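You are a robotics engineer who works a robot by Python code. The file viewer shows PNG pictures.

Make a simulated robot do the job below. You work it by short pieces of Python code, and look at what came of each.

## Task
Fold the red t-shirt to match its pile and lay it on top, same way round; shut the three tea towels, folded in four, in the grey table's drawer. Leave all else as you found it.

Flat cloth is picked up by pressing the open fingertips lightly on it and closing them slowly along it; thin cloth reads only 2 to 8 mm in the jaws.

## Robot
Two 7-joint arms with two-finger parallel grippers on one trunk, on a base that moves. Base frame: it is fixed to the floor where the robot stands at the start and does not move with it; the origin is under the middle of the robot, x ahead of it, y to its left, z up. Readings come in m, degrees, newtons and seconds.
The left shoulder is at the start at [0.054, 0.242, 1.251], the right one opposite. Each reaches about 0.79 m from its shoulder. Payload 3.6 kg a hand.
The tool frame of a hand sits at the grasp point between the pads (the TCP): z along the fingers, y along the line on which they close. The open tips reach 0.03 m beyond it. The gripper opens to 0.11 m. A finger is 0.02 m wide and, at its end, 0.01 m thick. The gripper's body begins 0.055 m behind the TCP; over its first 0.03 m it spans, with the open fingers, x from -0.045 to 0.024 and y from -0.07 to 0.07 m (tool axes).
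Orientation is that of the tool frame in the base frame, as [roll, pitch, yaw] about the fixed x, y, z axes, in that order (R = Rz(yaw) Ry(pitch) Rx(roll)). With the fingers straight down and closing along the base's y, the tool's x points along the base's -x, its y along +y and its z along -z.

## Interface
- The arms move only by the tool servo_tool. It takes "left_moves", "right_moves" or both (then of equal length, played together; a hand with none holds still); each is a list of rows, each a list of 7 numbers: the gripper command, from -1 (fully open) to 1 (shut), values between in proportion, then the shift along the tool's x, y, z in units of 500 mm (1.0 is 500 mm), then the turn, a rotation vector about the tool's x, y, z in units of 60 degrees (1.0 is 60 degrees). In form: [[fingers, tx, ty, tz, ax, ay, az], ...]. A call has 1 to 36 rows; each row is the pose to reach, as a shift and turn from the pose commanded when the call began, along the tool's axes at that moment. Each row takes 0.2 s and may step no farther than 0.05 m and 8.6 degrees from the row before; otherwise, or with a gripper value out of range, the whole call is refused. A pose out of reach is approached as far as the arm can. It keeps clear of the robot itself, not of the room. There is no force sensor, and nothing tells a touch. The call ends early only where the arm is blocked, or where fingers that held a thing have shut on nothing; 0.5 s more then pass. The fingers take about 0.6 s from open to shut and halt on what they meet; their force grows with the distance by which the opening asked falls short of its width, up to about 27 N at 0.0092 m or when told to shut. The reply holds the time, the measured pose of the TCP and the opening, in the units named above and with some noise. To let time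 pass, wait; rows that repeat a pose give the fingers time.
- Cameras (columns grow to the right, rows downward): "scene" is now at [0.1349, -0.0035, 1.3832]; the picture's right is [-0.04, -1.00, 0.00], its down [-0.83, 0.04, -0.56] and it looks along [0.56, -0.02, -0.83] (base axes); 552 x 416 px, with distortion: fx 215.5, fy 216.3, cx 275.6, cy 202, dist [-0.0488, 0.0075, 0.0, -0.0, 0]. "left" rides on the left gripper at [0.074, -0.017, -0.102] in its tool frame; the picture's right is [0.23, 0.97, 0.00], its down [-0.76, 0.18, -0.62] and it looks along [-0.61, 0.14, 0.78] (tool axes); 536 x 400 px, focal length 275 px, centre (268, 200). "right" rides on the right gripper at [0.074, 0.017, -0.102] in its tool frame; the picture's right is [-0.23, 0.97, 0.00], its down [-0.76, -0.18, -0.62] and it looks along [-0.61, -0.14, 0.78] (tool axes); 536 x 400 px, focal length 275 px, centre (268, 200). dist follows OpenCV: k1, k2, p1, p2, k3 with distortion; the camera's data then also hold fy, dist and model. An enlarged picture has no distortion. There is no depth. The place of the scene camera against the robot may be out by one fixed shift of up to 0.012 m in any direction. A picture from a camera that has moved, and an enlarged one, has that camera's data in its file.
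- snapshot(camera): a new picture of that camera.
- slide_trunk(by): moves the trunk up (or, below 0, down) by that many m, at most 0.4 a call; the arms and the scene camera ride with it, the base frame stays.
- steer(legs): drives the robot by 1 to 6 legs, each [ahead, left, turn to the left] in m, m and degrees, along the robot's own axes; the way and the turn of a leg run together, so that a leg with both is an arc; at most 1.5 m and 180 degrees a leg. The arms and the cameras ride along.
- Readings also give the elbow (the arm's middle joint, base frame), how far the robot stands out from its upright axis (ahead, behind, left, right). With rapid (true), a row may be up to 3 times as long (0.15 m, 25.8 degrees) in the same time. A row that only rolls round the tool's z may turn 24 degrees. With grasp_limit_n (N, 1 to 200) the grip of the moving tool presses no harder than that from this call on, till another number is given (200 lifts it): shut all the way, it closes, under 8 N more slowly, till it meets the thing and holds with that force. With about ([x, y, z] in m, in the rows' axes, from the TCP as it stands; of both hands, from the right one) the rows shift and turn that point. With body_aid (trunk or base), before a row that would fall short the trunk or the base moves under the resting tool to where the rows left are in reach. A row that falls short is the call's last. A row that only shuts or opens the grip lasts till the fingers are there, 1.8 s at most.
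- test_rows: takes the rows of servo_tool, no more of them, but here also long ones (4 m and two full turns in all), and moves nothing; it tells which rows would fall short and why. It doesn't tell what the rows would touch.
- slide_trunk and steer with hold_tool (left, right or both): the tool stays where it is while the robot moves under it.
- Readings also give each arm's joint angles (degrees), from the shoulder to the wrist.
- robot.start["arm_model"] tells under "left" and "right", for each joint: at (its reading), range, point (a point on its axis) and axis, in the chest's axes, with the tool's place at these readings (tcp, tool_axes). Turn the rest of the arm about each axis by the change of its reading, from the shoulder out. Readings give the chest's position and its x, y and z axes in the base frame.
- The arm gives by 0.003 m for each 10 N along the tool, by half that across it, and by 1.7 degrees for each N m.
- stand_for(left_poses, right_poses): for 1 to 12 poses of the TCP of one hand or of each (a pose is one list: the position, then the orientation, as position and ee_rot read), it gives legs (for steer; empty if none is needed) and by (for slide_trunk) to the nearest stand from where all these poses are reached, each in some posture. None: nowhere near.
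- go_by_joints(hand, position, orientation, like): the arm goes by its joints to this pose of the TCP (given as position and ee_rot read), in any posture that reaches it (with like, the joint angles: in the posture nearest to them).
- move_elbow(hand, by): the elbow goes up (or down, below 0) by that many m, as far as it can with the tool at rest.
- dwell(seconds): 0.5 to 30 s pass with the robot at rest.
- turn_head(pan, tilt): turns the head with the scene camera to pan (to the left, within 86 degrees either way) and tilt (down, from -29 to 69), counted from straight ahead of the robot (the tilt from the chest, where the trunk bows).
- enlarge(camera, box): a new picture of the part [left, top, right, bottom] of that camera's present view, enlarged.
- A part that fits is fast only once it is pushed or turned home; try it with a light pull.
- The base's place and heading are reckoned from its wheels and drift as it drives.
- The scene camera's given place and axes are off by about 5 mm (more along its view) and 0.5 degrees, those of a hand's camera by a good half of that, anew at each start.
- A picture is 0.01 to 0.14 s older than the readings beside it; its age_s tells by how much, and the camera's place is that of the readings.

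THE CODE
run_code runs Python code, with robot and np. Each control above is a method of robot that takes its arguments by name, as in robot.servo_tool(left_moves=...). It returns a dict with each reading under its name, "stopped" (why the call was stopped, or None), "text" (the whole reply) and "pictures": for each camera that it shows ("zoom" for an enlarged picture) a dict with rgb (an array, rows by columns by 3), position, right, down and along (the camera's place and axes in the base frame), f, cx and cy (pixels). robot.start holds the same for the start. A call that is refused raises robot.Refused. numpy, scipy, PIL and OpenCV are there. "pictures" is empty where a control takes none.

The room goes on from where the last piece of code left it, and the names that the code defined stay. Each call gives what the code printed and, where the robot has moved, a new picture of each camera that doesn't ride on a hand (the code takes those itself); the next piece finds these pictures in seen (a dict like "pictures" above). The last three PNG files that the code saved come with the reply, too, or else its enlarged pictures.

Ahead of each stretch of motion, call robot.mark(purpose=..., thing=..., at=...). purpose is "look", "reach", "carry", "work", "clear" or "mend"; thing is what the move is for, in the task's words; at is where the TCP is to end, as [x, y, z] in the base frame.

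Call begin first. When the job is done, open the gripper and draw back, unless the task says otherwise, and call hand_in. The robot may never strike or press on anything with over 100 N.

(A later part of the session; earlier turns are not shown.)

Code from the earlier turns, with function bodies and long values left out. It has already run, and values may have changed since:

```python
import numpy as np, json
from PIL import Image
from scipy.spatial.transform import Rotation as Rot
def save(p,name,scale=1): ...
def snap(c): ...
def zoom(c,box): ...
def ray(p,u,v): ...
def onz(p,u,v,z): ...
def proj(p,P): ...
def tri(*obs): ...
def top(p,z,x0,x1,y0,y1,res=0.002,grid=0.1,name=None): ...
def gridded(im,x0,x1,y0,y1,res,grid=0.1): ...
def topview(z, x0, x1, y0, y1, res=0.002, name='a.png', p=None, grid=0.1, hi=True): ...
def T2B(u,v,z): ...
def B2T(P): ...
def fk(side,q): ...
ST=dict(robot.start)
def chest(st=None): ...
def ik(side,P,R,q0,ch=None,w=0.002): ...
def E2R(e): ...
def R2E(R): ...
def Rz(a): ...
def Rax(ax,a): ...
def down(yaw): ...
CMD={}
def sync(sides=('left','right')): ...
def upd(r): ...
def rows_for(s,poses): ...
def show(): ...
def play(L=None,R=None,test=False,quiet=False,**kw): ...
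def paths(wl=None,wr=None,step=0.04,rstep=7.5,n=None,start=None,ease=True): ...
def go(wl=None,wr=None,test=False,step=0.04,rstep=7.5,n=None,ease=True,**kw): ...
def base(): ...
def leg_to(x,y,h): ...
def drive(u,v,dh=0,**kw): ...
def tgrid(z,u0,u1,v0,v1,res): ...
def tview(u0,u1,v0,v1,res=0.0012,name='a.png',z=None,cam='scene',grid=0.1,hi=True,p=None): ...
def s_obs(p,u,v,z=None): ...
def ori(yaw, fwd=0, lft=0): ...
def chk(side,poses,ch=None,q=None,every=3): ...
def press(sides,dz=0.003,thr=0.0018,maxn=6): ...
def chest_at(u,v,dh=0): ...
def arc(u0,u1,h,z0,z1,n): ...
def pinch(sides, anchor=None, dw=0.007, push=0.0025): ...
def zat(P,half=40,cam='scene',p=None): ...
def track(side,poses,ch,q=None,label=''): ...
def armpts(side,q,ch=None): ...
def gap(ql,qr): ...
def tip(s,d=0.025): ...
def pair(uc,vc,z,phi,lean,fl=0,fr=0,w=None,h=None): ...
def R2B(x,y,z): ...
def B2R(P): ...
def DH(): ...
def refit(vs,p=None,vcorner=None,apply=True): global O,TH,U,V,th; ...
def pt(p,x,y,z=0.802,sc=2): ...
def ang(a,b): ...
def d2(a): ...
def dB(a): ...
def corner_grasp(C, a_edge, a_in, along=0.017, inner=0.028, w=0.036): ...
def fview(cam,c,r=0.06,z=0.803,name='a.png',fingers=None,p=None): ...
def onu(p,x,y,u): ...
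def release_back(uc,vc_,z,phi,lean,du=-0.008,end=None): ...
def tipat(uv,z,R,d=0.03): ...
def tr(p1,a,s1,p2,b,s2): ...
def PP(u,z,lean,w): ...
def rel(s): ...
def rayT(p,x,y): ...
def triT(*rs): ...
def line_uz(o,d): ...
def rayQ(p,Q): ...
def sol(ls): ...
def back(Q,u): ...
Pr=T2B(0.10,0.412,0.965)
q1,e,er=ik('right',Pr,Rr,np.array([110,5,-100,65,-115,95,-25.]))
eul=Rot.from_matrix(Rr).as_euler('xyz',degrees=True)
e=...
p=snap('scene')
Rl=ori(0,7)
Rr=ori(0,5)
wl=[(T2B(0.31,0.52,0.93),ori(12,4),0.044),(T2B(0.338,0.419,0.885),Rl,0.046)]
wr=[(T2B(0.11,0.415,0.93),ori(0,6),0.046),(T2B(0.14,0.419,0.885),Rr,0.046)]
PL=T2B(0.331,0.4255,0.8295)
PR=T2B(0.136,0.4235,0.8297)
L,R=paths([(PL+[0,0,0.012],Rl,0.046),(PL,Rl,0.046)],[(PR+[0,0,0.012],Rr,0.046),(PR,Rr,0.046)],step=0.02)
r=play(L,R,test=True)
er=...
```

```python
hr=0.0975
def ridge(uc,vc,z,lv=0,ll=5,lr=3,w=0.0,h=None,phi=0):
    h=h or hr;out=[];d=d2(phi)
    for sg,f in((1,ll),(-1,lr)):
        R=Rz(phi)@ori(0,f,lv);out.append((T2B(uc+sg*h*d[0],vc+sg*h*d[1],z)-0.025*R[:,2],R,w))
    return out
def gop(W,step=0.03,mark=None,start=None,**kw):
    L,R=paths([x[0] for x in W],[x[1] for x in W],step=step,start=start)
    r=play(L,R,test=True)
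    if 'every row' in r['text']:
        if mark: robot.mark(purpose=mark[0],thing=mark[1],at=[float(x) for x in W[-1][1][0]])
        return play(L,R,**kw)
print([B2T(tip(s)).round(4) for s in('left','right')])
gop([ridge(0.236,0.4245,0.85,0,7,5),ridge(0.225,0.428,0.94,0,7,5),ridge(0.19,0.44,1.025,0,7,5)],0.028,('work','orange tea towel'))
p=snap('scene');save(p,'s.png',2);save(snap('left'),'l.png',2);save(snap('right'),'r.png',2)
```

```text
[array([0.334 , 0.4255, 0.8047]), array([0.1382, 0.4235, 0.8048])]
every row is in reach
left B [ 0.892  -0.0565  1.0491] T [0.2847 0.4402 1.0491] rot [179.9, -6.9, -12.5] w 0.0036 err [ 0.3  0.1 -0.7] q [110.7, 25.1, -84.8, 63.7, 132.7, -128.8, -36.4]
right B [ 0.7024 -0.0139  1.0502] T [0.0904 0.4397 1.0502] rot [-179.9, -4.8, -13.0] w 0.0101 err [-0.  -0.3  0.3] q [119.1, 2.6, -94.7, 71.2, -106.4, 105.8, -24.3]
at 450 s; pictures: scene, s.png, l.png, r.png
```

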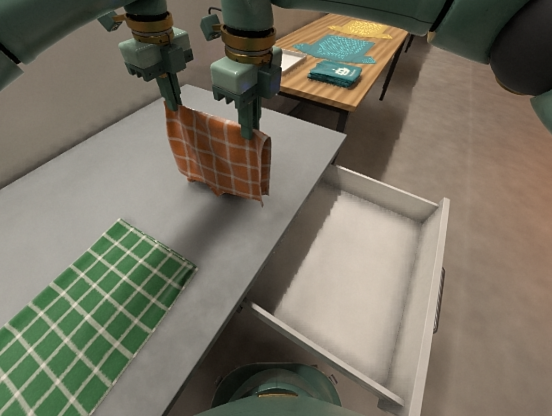

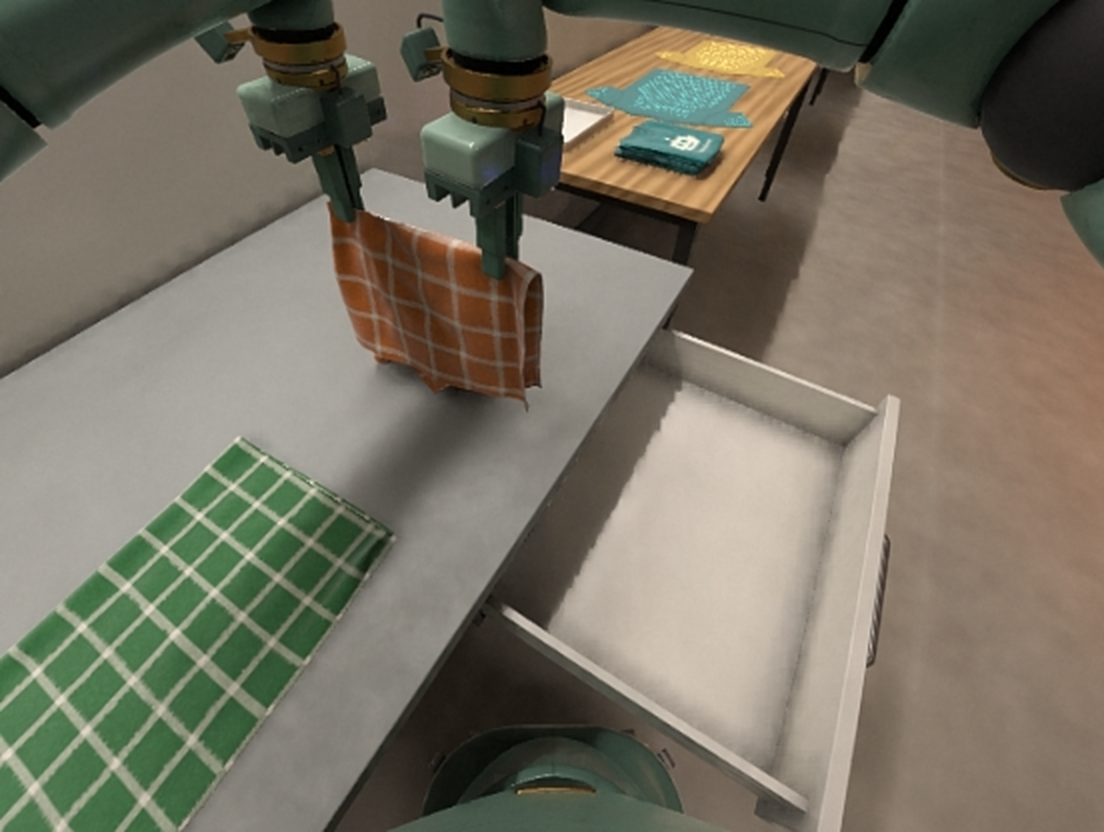

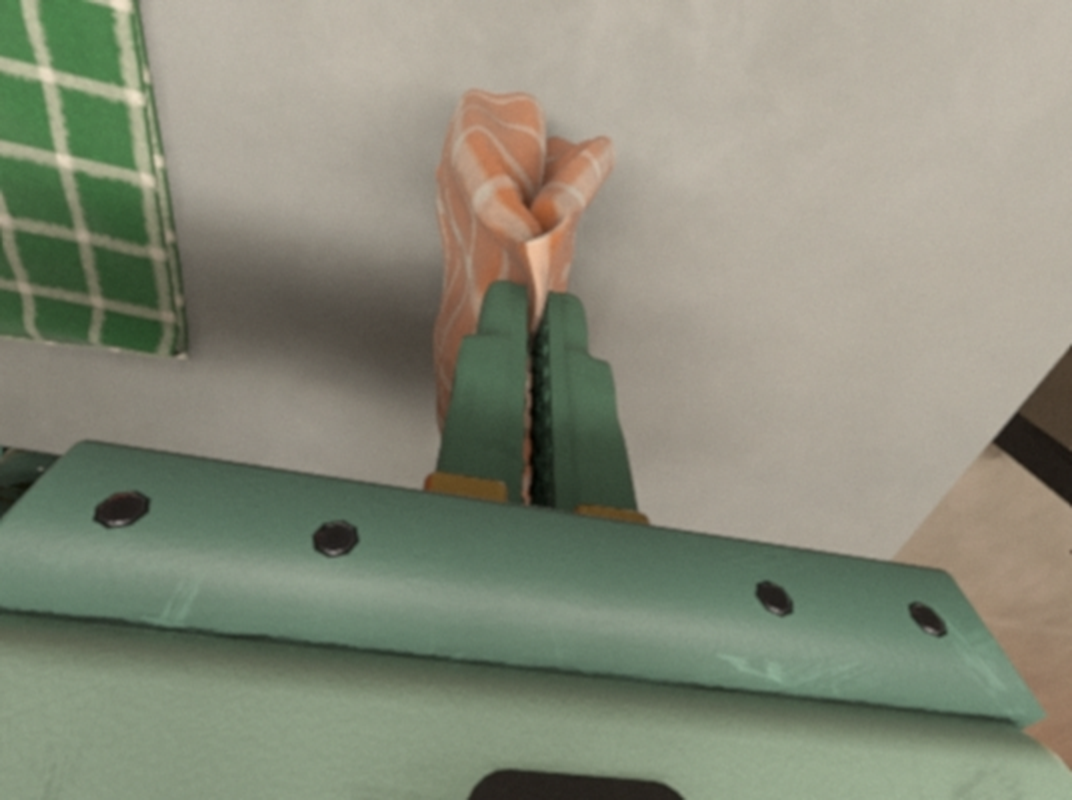

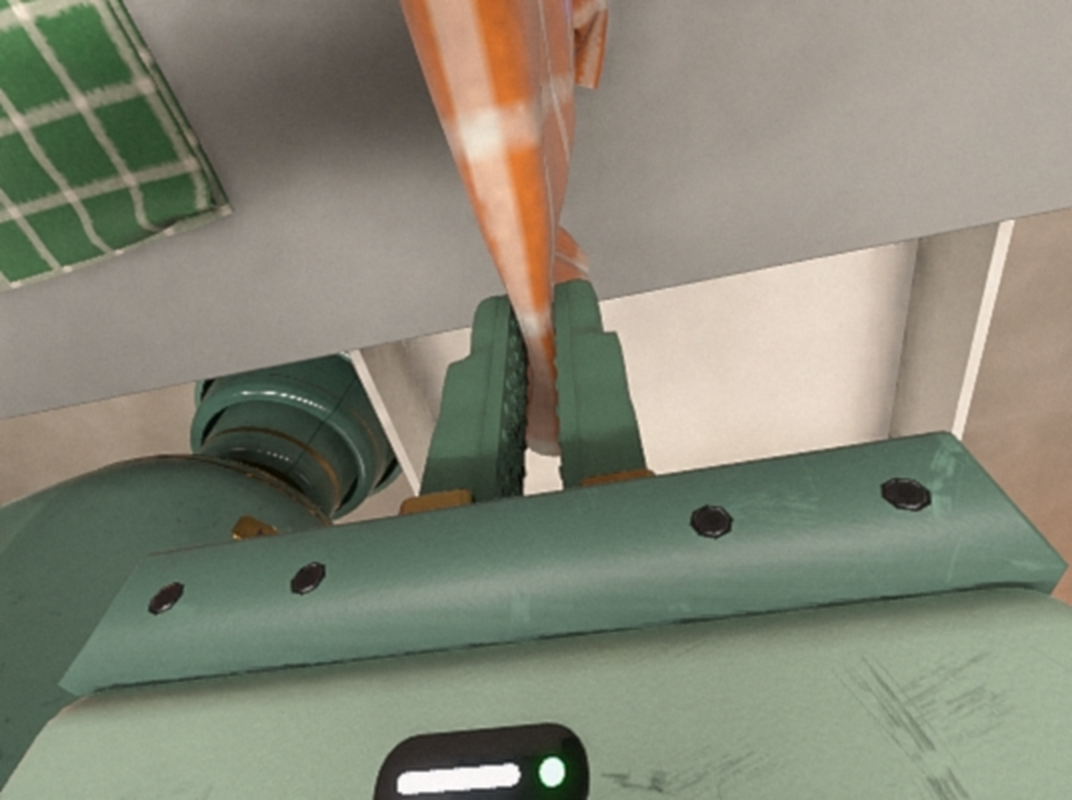

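```python
save(zoom('scene',[140,90,300,215]),'z.png',2);save(zoom('left',[190,25,340,160]),'l.png',2);save(zoom('right',[170,0,350,150]),'r.png',2)
```

```text
at 450 s; pictures: z.png, l.png, r.png
```

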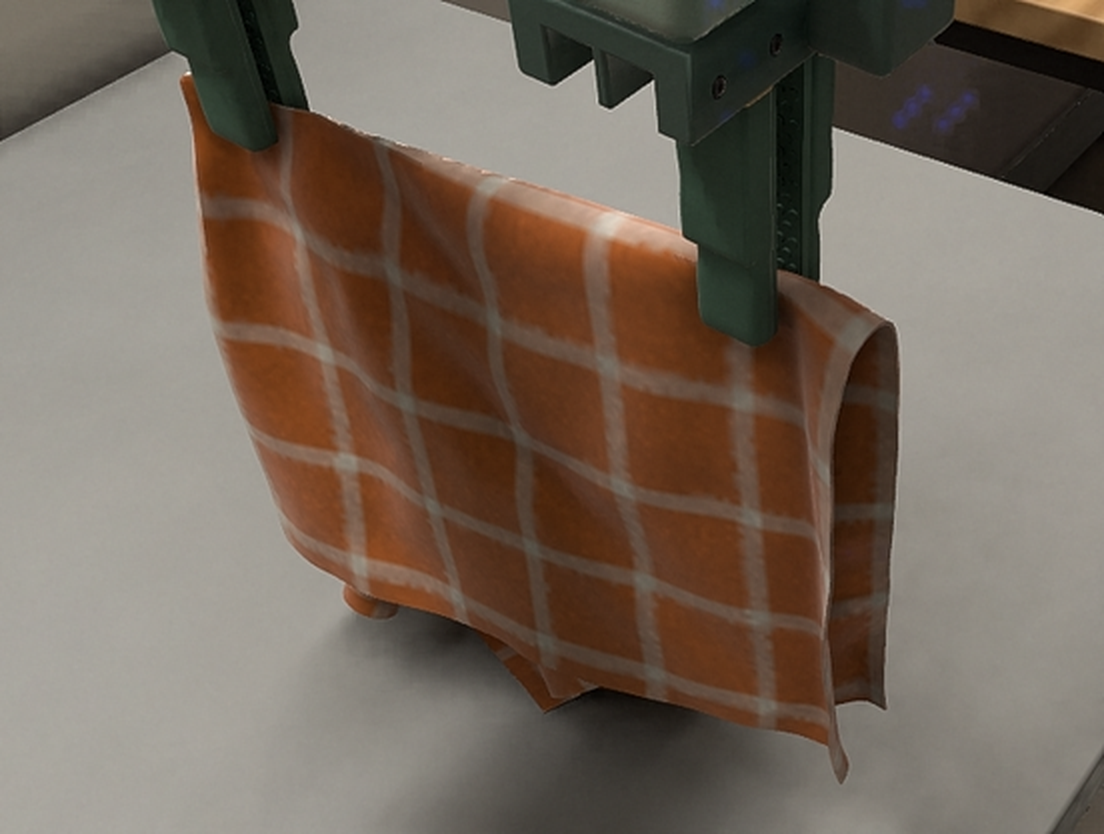

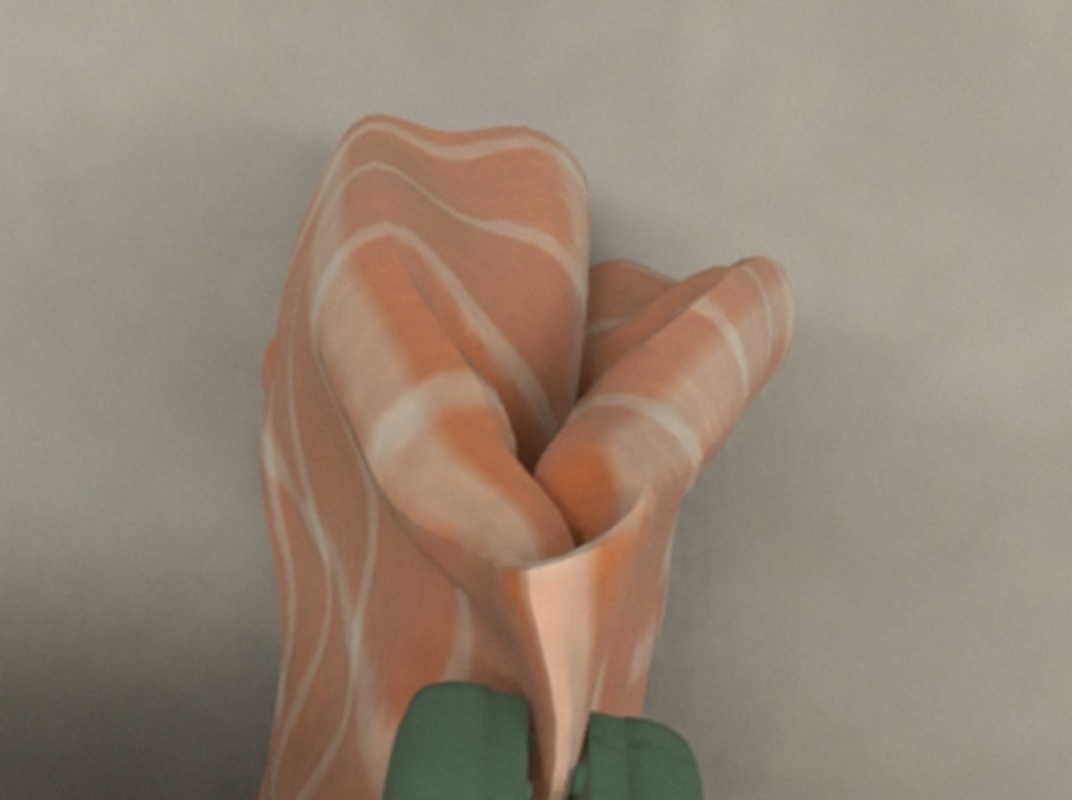

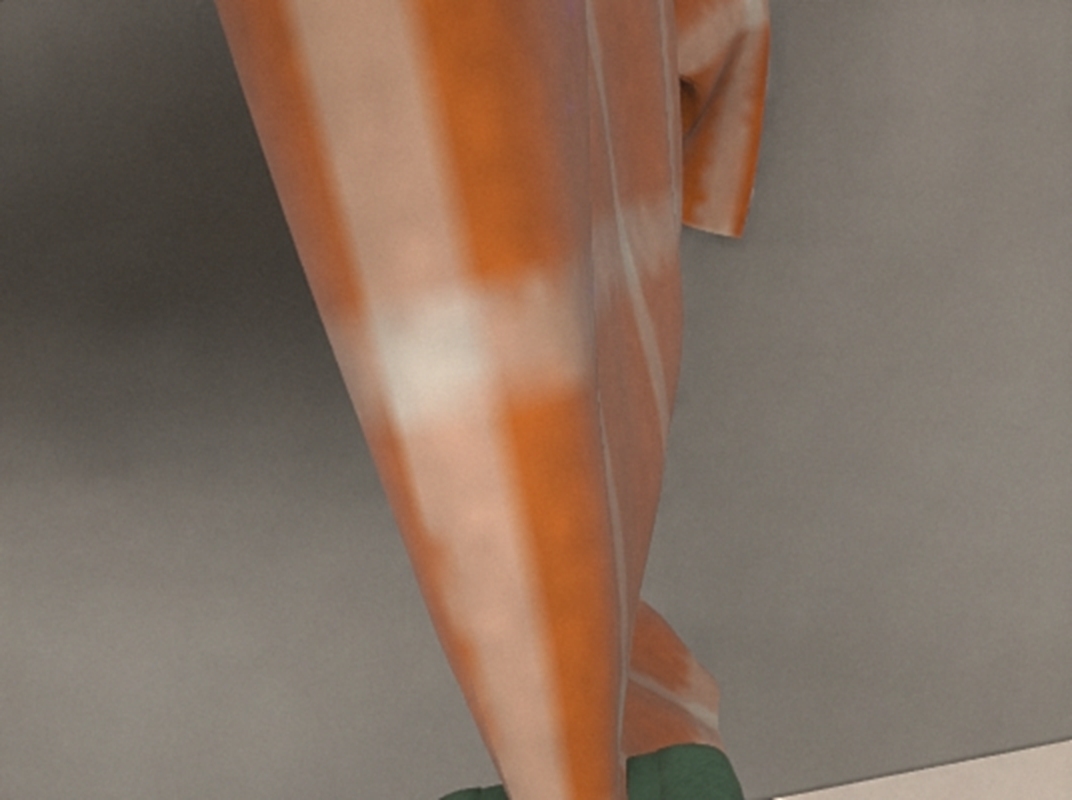

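```python
zs=zoom('scene',[140,90,300,215]);zr=zoom('right',[170,0,350,150]);zl=zoom('left',[190,25,340,160])
def onv(p,x,y,v):
    o,d=rayT(p,x,y);return (o+d*(v-o[1])/d[1]).round(3)
for nm,(x,y) in dict(piece=(548,711),loop=(375,615),cornerN=(843,782),cornerF=(885,708),farN=(290,540),top=(888,322)).items():
    print(nm,[tuple(onv(zs,x/2,y/2,v)) for v in(0.46,0.44,0.42)],B2T(onz(zs,x/2,y/2,0.802)).round(3))
for nm,(x,y) in dict(piece=(741,236),c=(718,730)).items(): print(nm,[tuple(B2T(onz(zr,x/2,y/2,z)).round(3)) for z in(0.802,0.83,0.86)])
for nm,(x,y) in dict(a=(380,115),b=(560,140),c=(790,290)).items(): print(nm,[tuple(B2T(onz(zl,x/2,y/2,z)).round(3)) for z in(0.802,0.85,0.9)])
z2=zoom('scene',[235,125,285,175]);z3=zoom('scene',[180,165,280,215]);a=np.vstack([z2['rgb'],z3['rgb']]).astype(float);Image.fromarray(np.clip(255*(a/255)**0.6,0,255).astype(np.uint8)).resize((a.shape[1]*2,a.shape[0]*2),Image.LANCZOS).save('z.png')
```

```text
piece [(np.float64(0.222), np.float64(0.46), np.float64(0.787)), (np.float64(0.249), np.float64(0.44), np.float64(0.749)), (np.float64(0.277), np.float64(0.42), np.float64(0.711))] [0.211 0.468 0.802]
loop [(np.float64(0.323), np.float64(0.46), np.float64(0.794)), (np.float64(0.358), np.float64(0.44), np.float64(0.756)), (np.float64(0.394), np.float64(0.42), np.float64(0.719))] [0.315 0.464 0.802]
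cornerN [(np.float64(0.064), np.float64(0.46), np.float64(0.844)), (np.float64(0.079), np.float64(0.44), np.float64(0.81)), (np.float64(0.094), np.float64(0.42), np.float64(0.777))] [0.082 0.435 0.802]
cornerF [(np.float64(0.044), np.float64(0.46), np.float64(0.899)), (np.float64(0.057), np.float64(0.44), np.float64(0.87)), (np.float64(0.07), np.float64(0.42), np.float64(0.842))] [0.088 0.393 0.802]
farN [(np.float64(0.364), np.float64(0.46), np.float64(0.821)), (np.float64(0.403), np.float64(0.44), np.float64(0.786)), (np.float64(0.441), np.float64(0.42), np.float64(0.751))] [0.385 0.449 0.802]
top [(np.float64(0.039), np.float64(0.46), np.float64(1.054)), (np.float64(0.052), np.float64(0.44), np.float64(1.037)), (np.float64(0.064), np.float64(0.42), np.float64(1.021))] [0.232 0.158 0.802]
piece [(np.float64(0.122), np.float64(0.401), np.float64(0.802)), (np.float64(0.124), np.float64(0.403), np.float64(0.83)), (np.float64(0.127), np.float64(0.404), np.float64(0.86))]
c [(np.float64(0.015), np.float64(0.425), np.float64(0.802)), (np.float64(0.026), np.float64(0.425), np.float64(0.83)), (np.float64(0.038), np.float64(0.425), np.float64(0.86))]
a [(np.float64(0.326), np.float64(0.477), np.float64(0.802)), (np.float64(0.329), np.float64(0.475), np.float64(0.85)), (np.float64(0.331), np.float64(0.472), np.float64(0.9))]
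b [(np.float64(0.33), np.float64(0.443), np.float64(0.802)), (np.float64(0.332), np.float64(0.445), np.float64(0.85)), (np.float64(0.334), np.float64(0.447), np.float64(0.9))]
c [(np.float64(0.315), np.float64(0.391), np.float64(0.802)), (np.float64(0.319), np.float64(0.4), np.float64(0.85)), (np.float64(0.323), np.float64(0.41), np.float64(0.9))]
at 450 s; pictures: z.png
```

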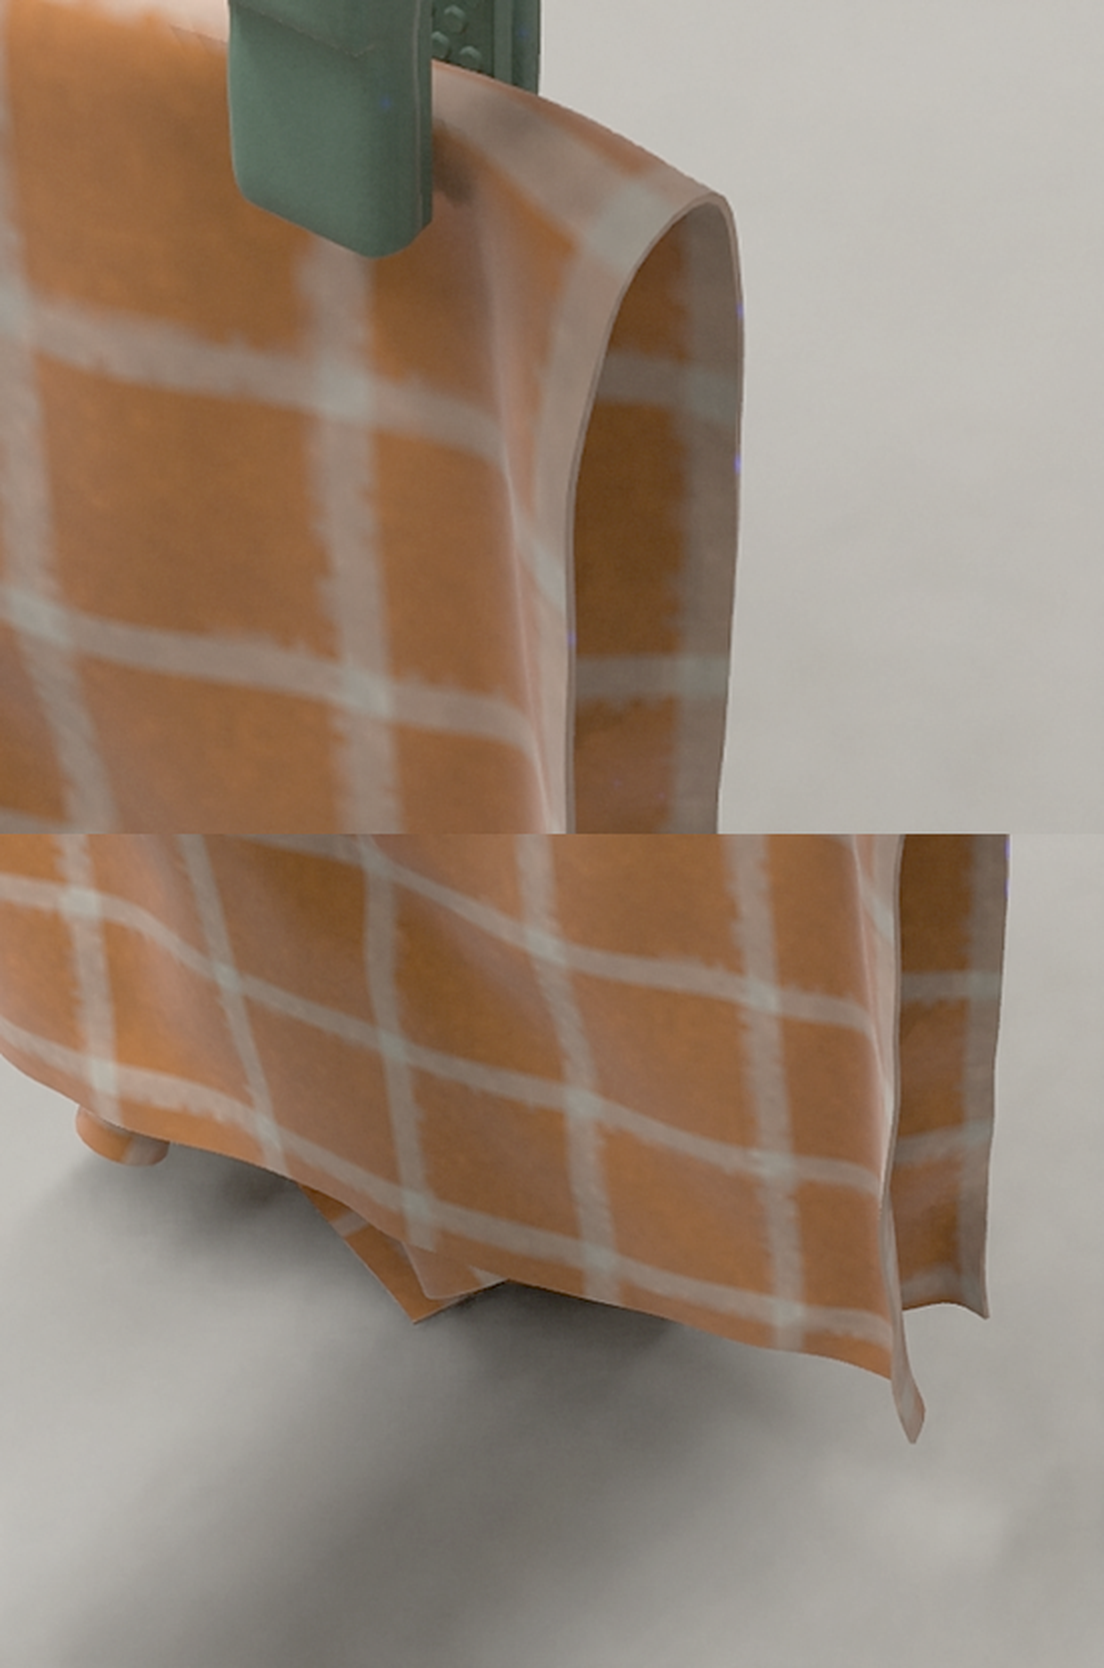

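```python
gop([ridge(0.19,0.45,1.13,0,9,7)],0.028,('mend','orange tea towel'))
p=snap('scene');save(p,'s.png',2);save(snap('left'),'l.png',2);save(snap('right'),'r.png',2)
```

```text
every row is in reach
left B [ 0.8936 -0.0468  1.154 ] T [0.2841 0.45   1.154 ] rot [180.0, -8.9, -12.9] w 0.0036 err [ 0.5 -0.1 -0.7] q [123.6, 20.9, -88.8, 54.8, 147.7, -141.5, -32.8]
right B [ 0.704  -0.0039  1.1548] T [0.0897 0.4498 1.1548] rot [-179.8, -6.9, -12.6] w 0.0101 err [ 0.2 -0.3 -0. ] q [130.3, 0.1, -92.7, 62.5, -101.6, 115.0, -33.4]
at 452 s; pictures: scene, s.png, l.png, r.png
```

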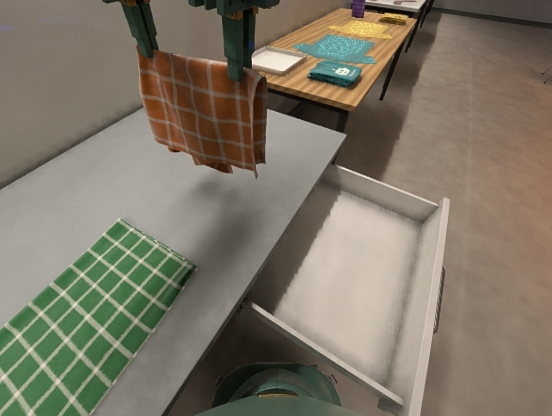

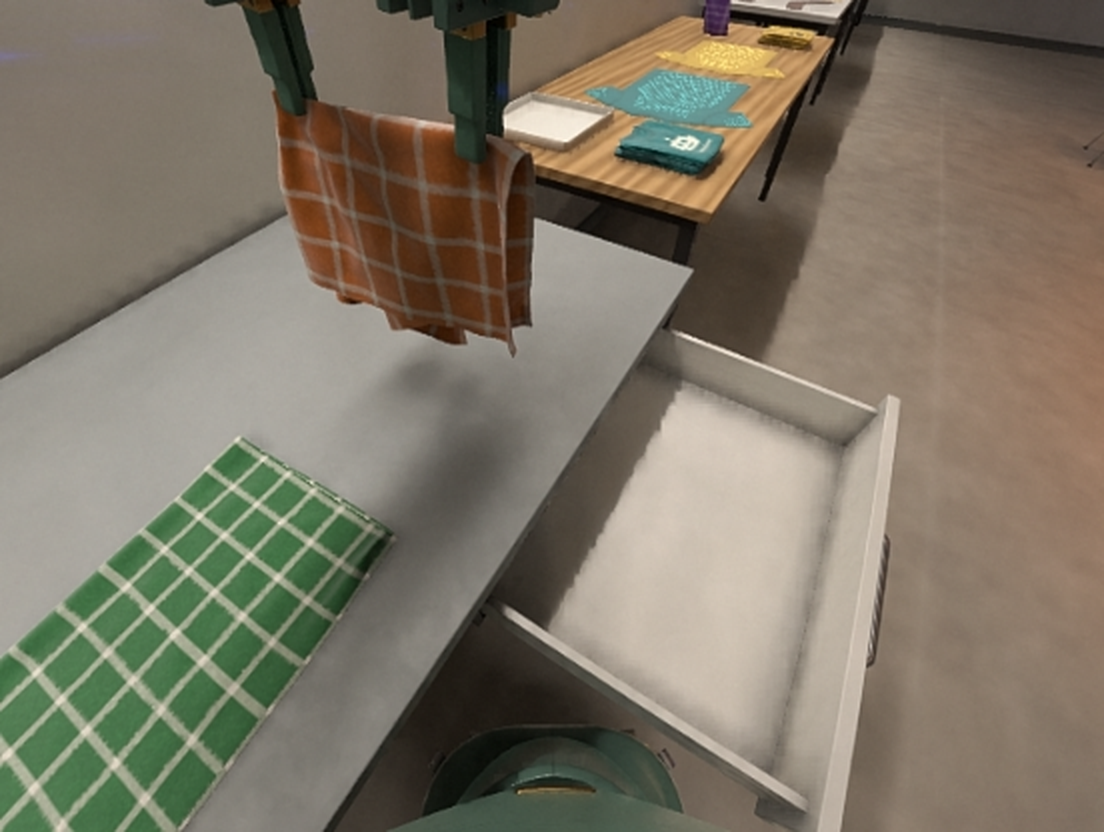

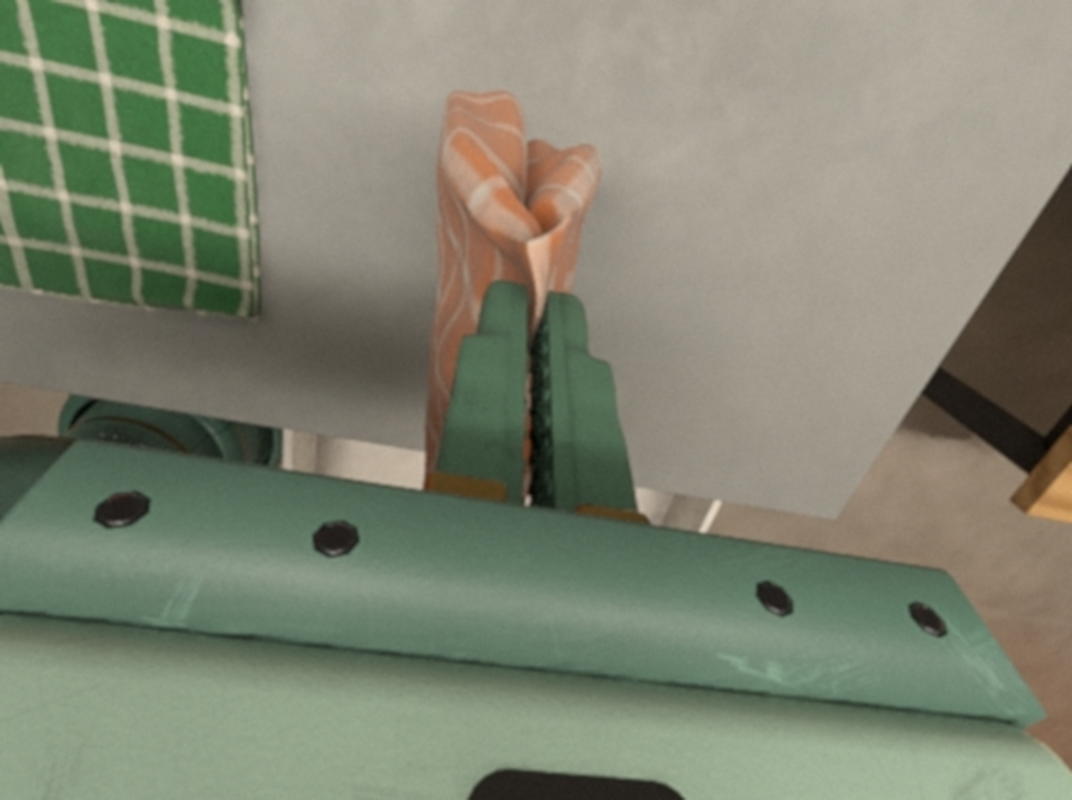

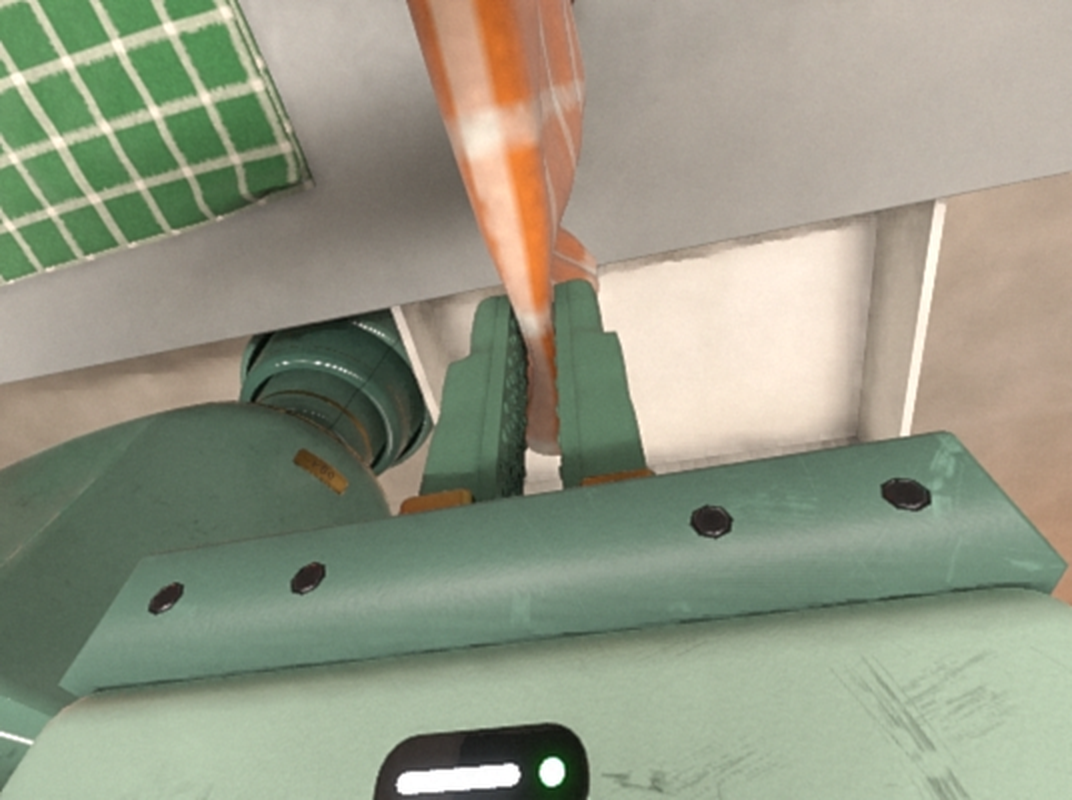

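```python
def bright(z,name,g=0.65,sc=2):
    a=z['rgb'].astype(float);Image.fromarray(np.clip(255*(a/255)**g,0,255).astype(np.uint8)).resize((int(a.shape[1]*sc),int(a.shape[0]*sc)),Image.LANCZOS).save(name)
zs=zoom('scene',[115,30,295,195]);bright(zs,'z.png')
z2=zoom('scene',[160,125,280,190]);bright(z2,'z2.png')
z3=zoom('scene',[220,60,280,110]);bright(z3,'z3.png')
```

```text
at 452 s; pictures: z.png, z2.png, z3.png
```

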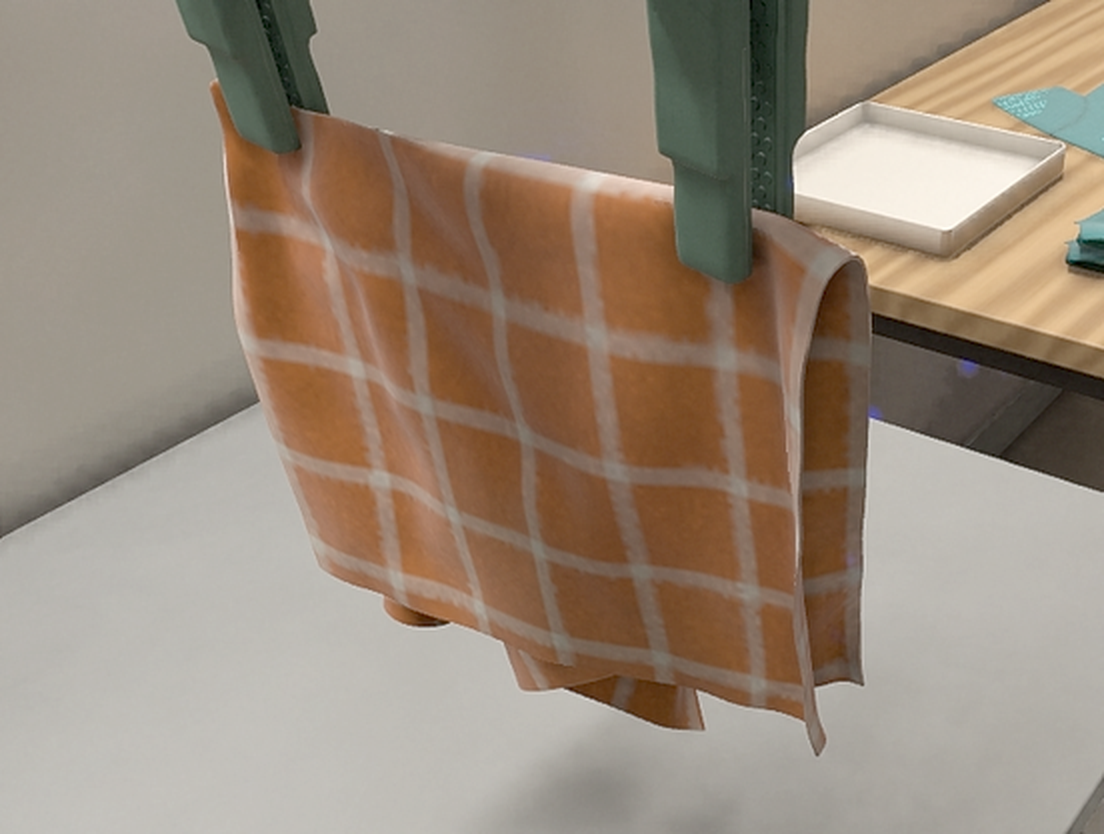

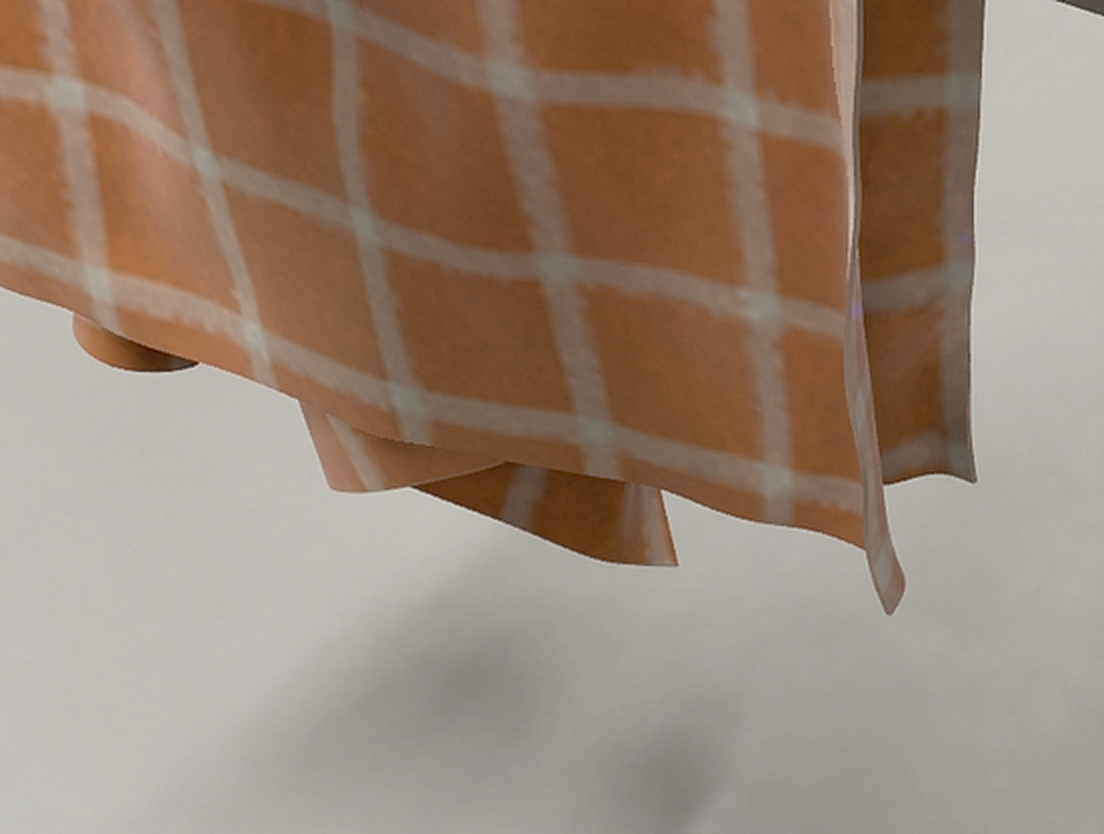

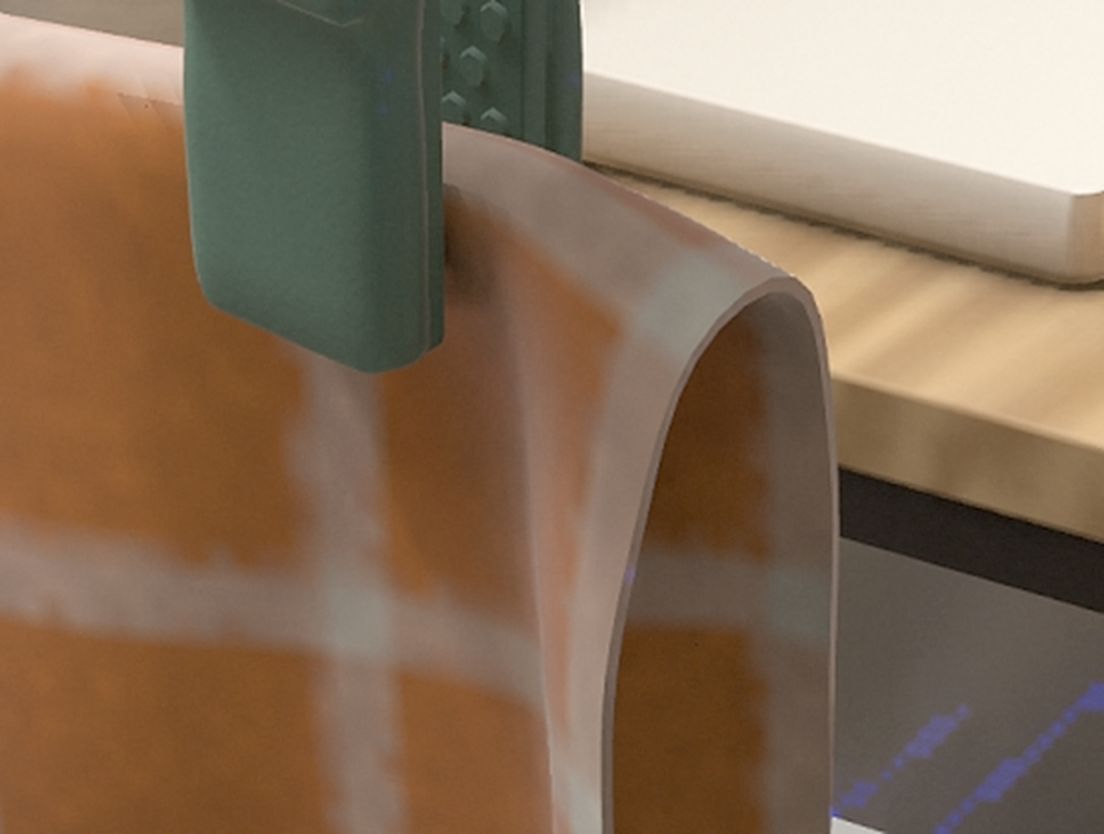

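```python
A=[ridge(0.175,0.39,1.075,0,9,7),ridge(0.17,0.35,1.01,-6,9,7)]
L0,R0=paths([x[0] for x in A],[x[1] for x in A],step=0.03)
W=[ridge(0.17,0.40,0.955,-6,8,6),ridge(0.17,0.475,0.885,-8,7,5),ridge(0.17,0.525,0.825,-12,6,4)]
L1,R1=paths([x[0] for x in W],[x[1] for x in W],step=0.026,start={'left':list(L0[-1]),'right':list(R0[-1])})
o=[ridge(0.17,0.526,0.823,-12,6,4,w=0.02),ridge(0.17,0.53,0.825,-12,6,4,w=0.036),ridge(0.17,0.538,0.85,-10,6,4,w=0.04),ridge(0.17,0.548,0.885,-6,6,4,w=0.04)]
L=L0+L1+[x[0] for x in o];R=R0+R1+[x[1] for x in o]
r=play(L,R,test=True);print(len(L))
if 'every row' in r['text']:
    robot.mark(purpose='mend',thing='orange tea towel',at=[float(x) for x in W[-1][1][0]])
    play(L,R)
p=snap('scene');save(p,'s.png',2);tview(-0.05,0.5,0.15,1.0,0.0009,name='a.png',p=p,grid=0.05)
```

```text
every row is in reach
24
left B [0.8974 0.0558 0.9092] T [0.2651 0.5509 0.9092] rot [173.9, -6.1, -13.0] w 0.0397 err [ 0.2  0.2 -0.5] q [96.3, 50.7, -88.5, 106.3, 110.1, -103.2, -32.9]
right B [0.7076 0.0987 0.91  ] T [0.0705 0.5506 0.91  ] rot [173.8, -4.1, -13.0] w 0.0397 err [-0.3  0.1  0.2] q [106.4, -1.8, -99.8, 95.0, -122.7, 96.3, 9.3]
at 457 s; pictures: scene, s.png, a.png
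```

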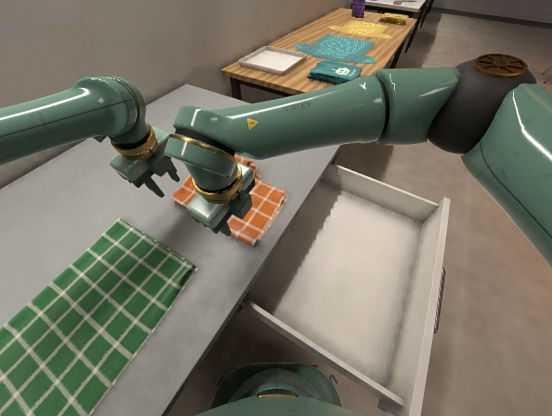

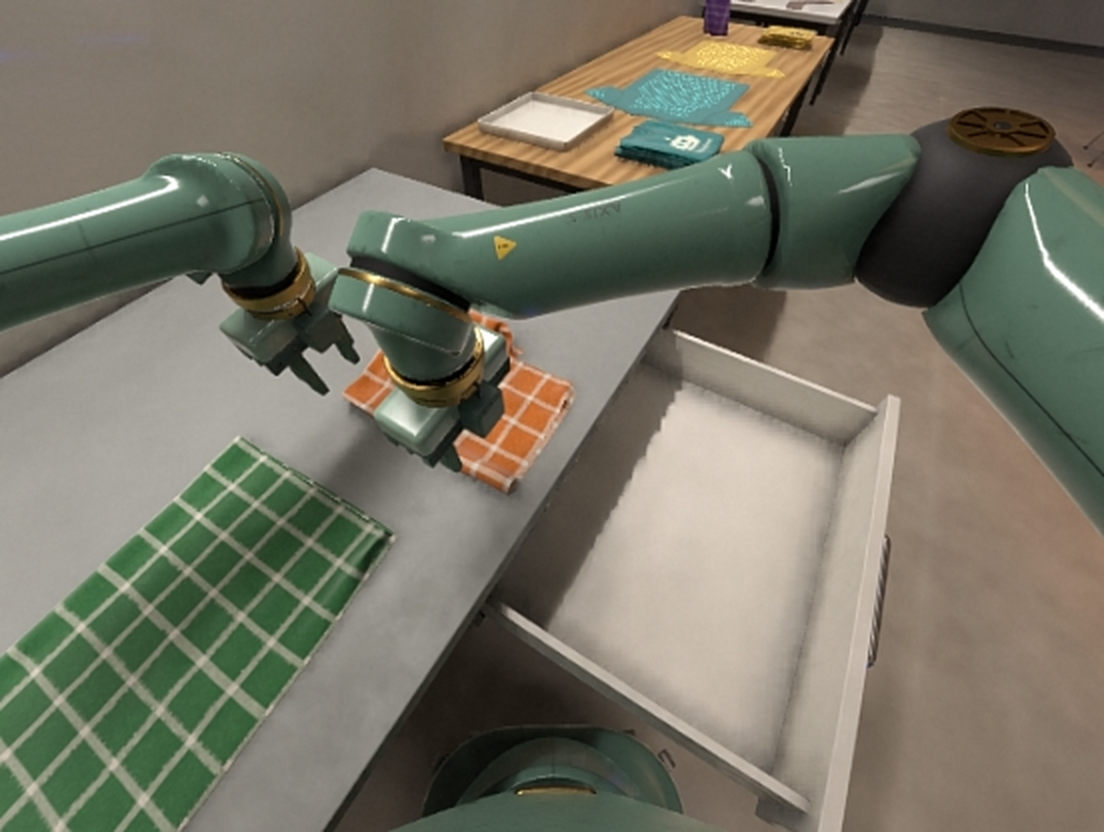

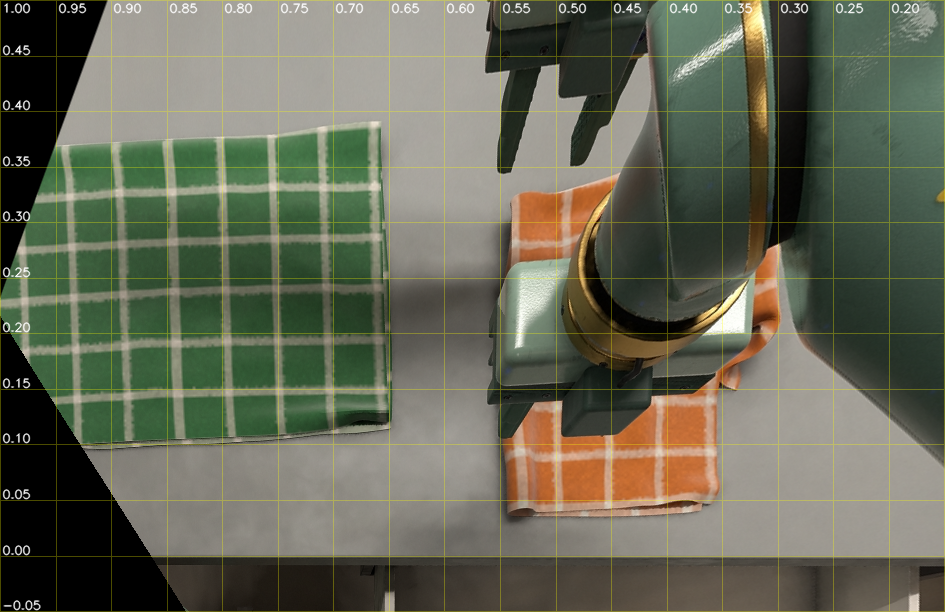

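```python
zg1=zoom('scene',[160,245,210,295]);save(zg1,'z1.png',2);zg2=zoom('scene',[100,205,150,245]);save(zg2,'z2.png',2)
save(snap('right'),'r.png',2)
```

```text
at 457 s; pictures: z1.png, z2.png, r.png
```

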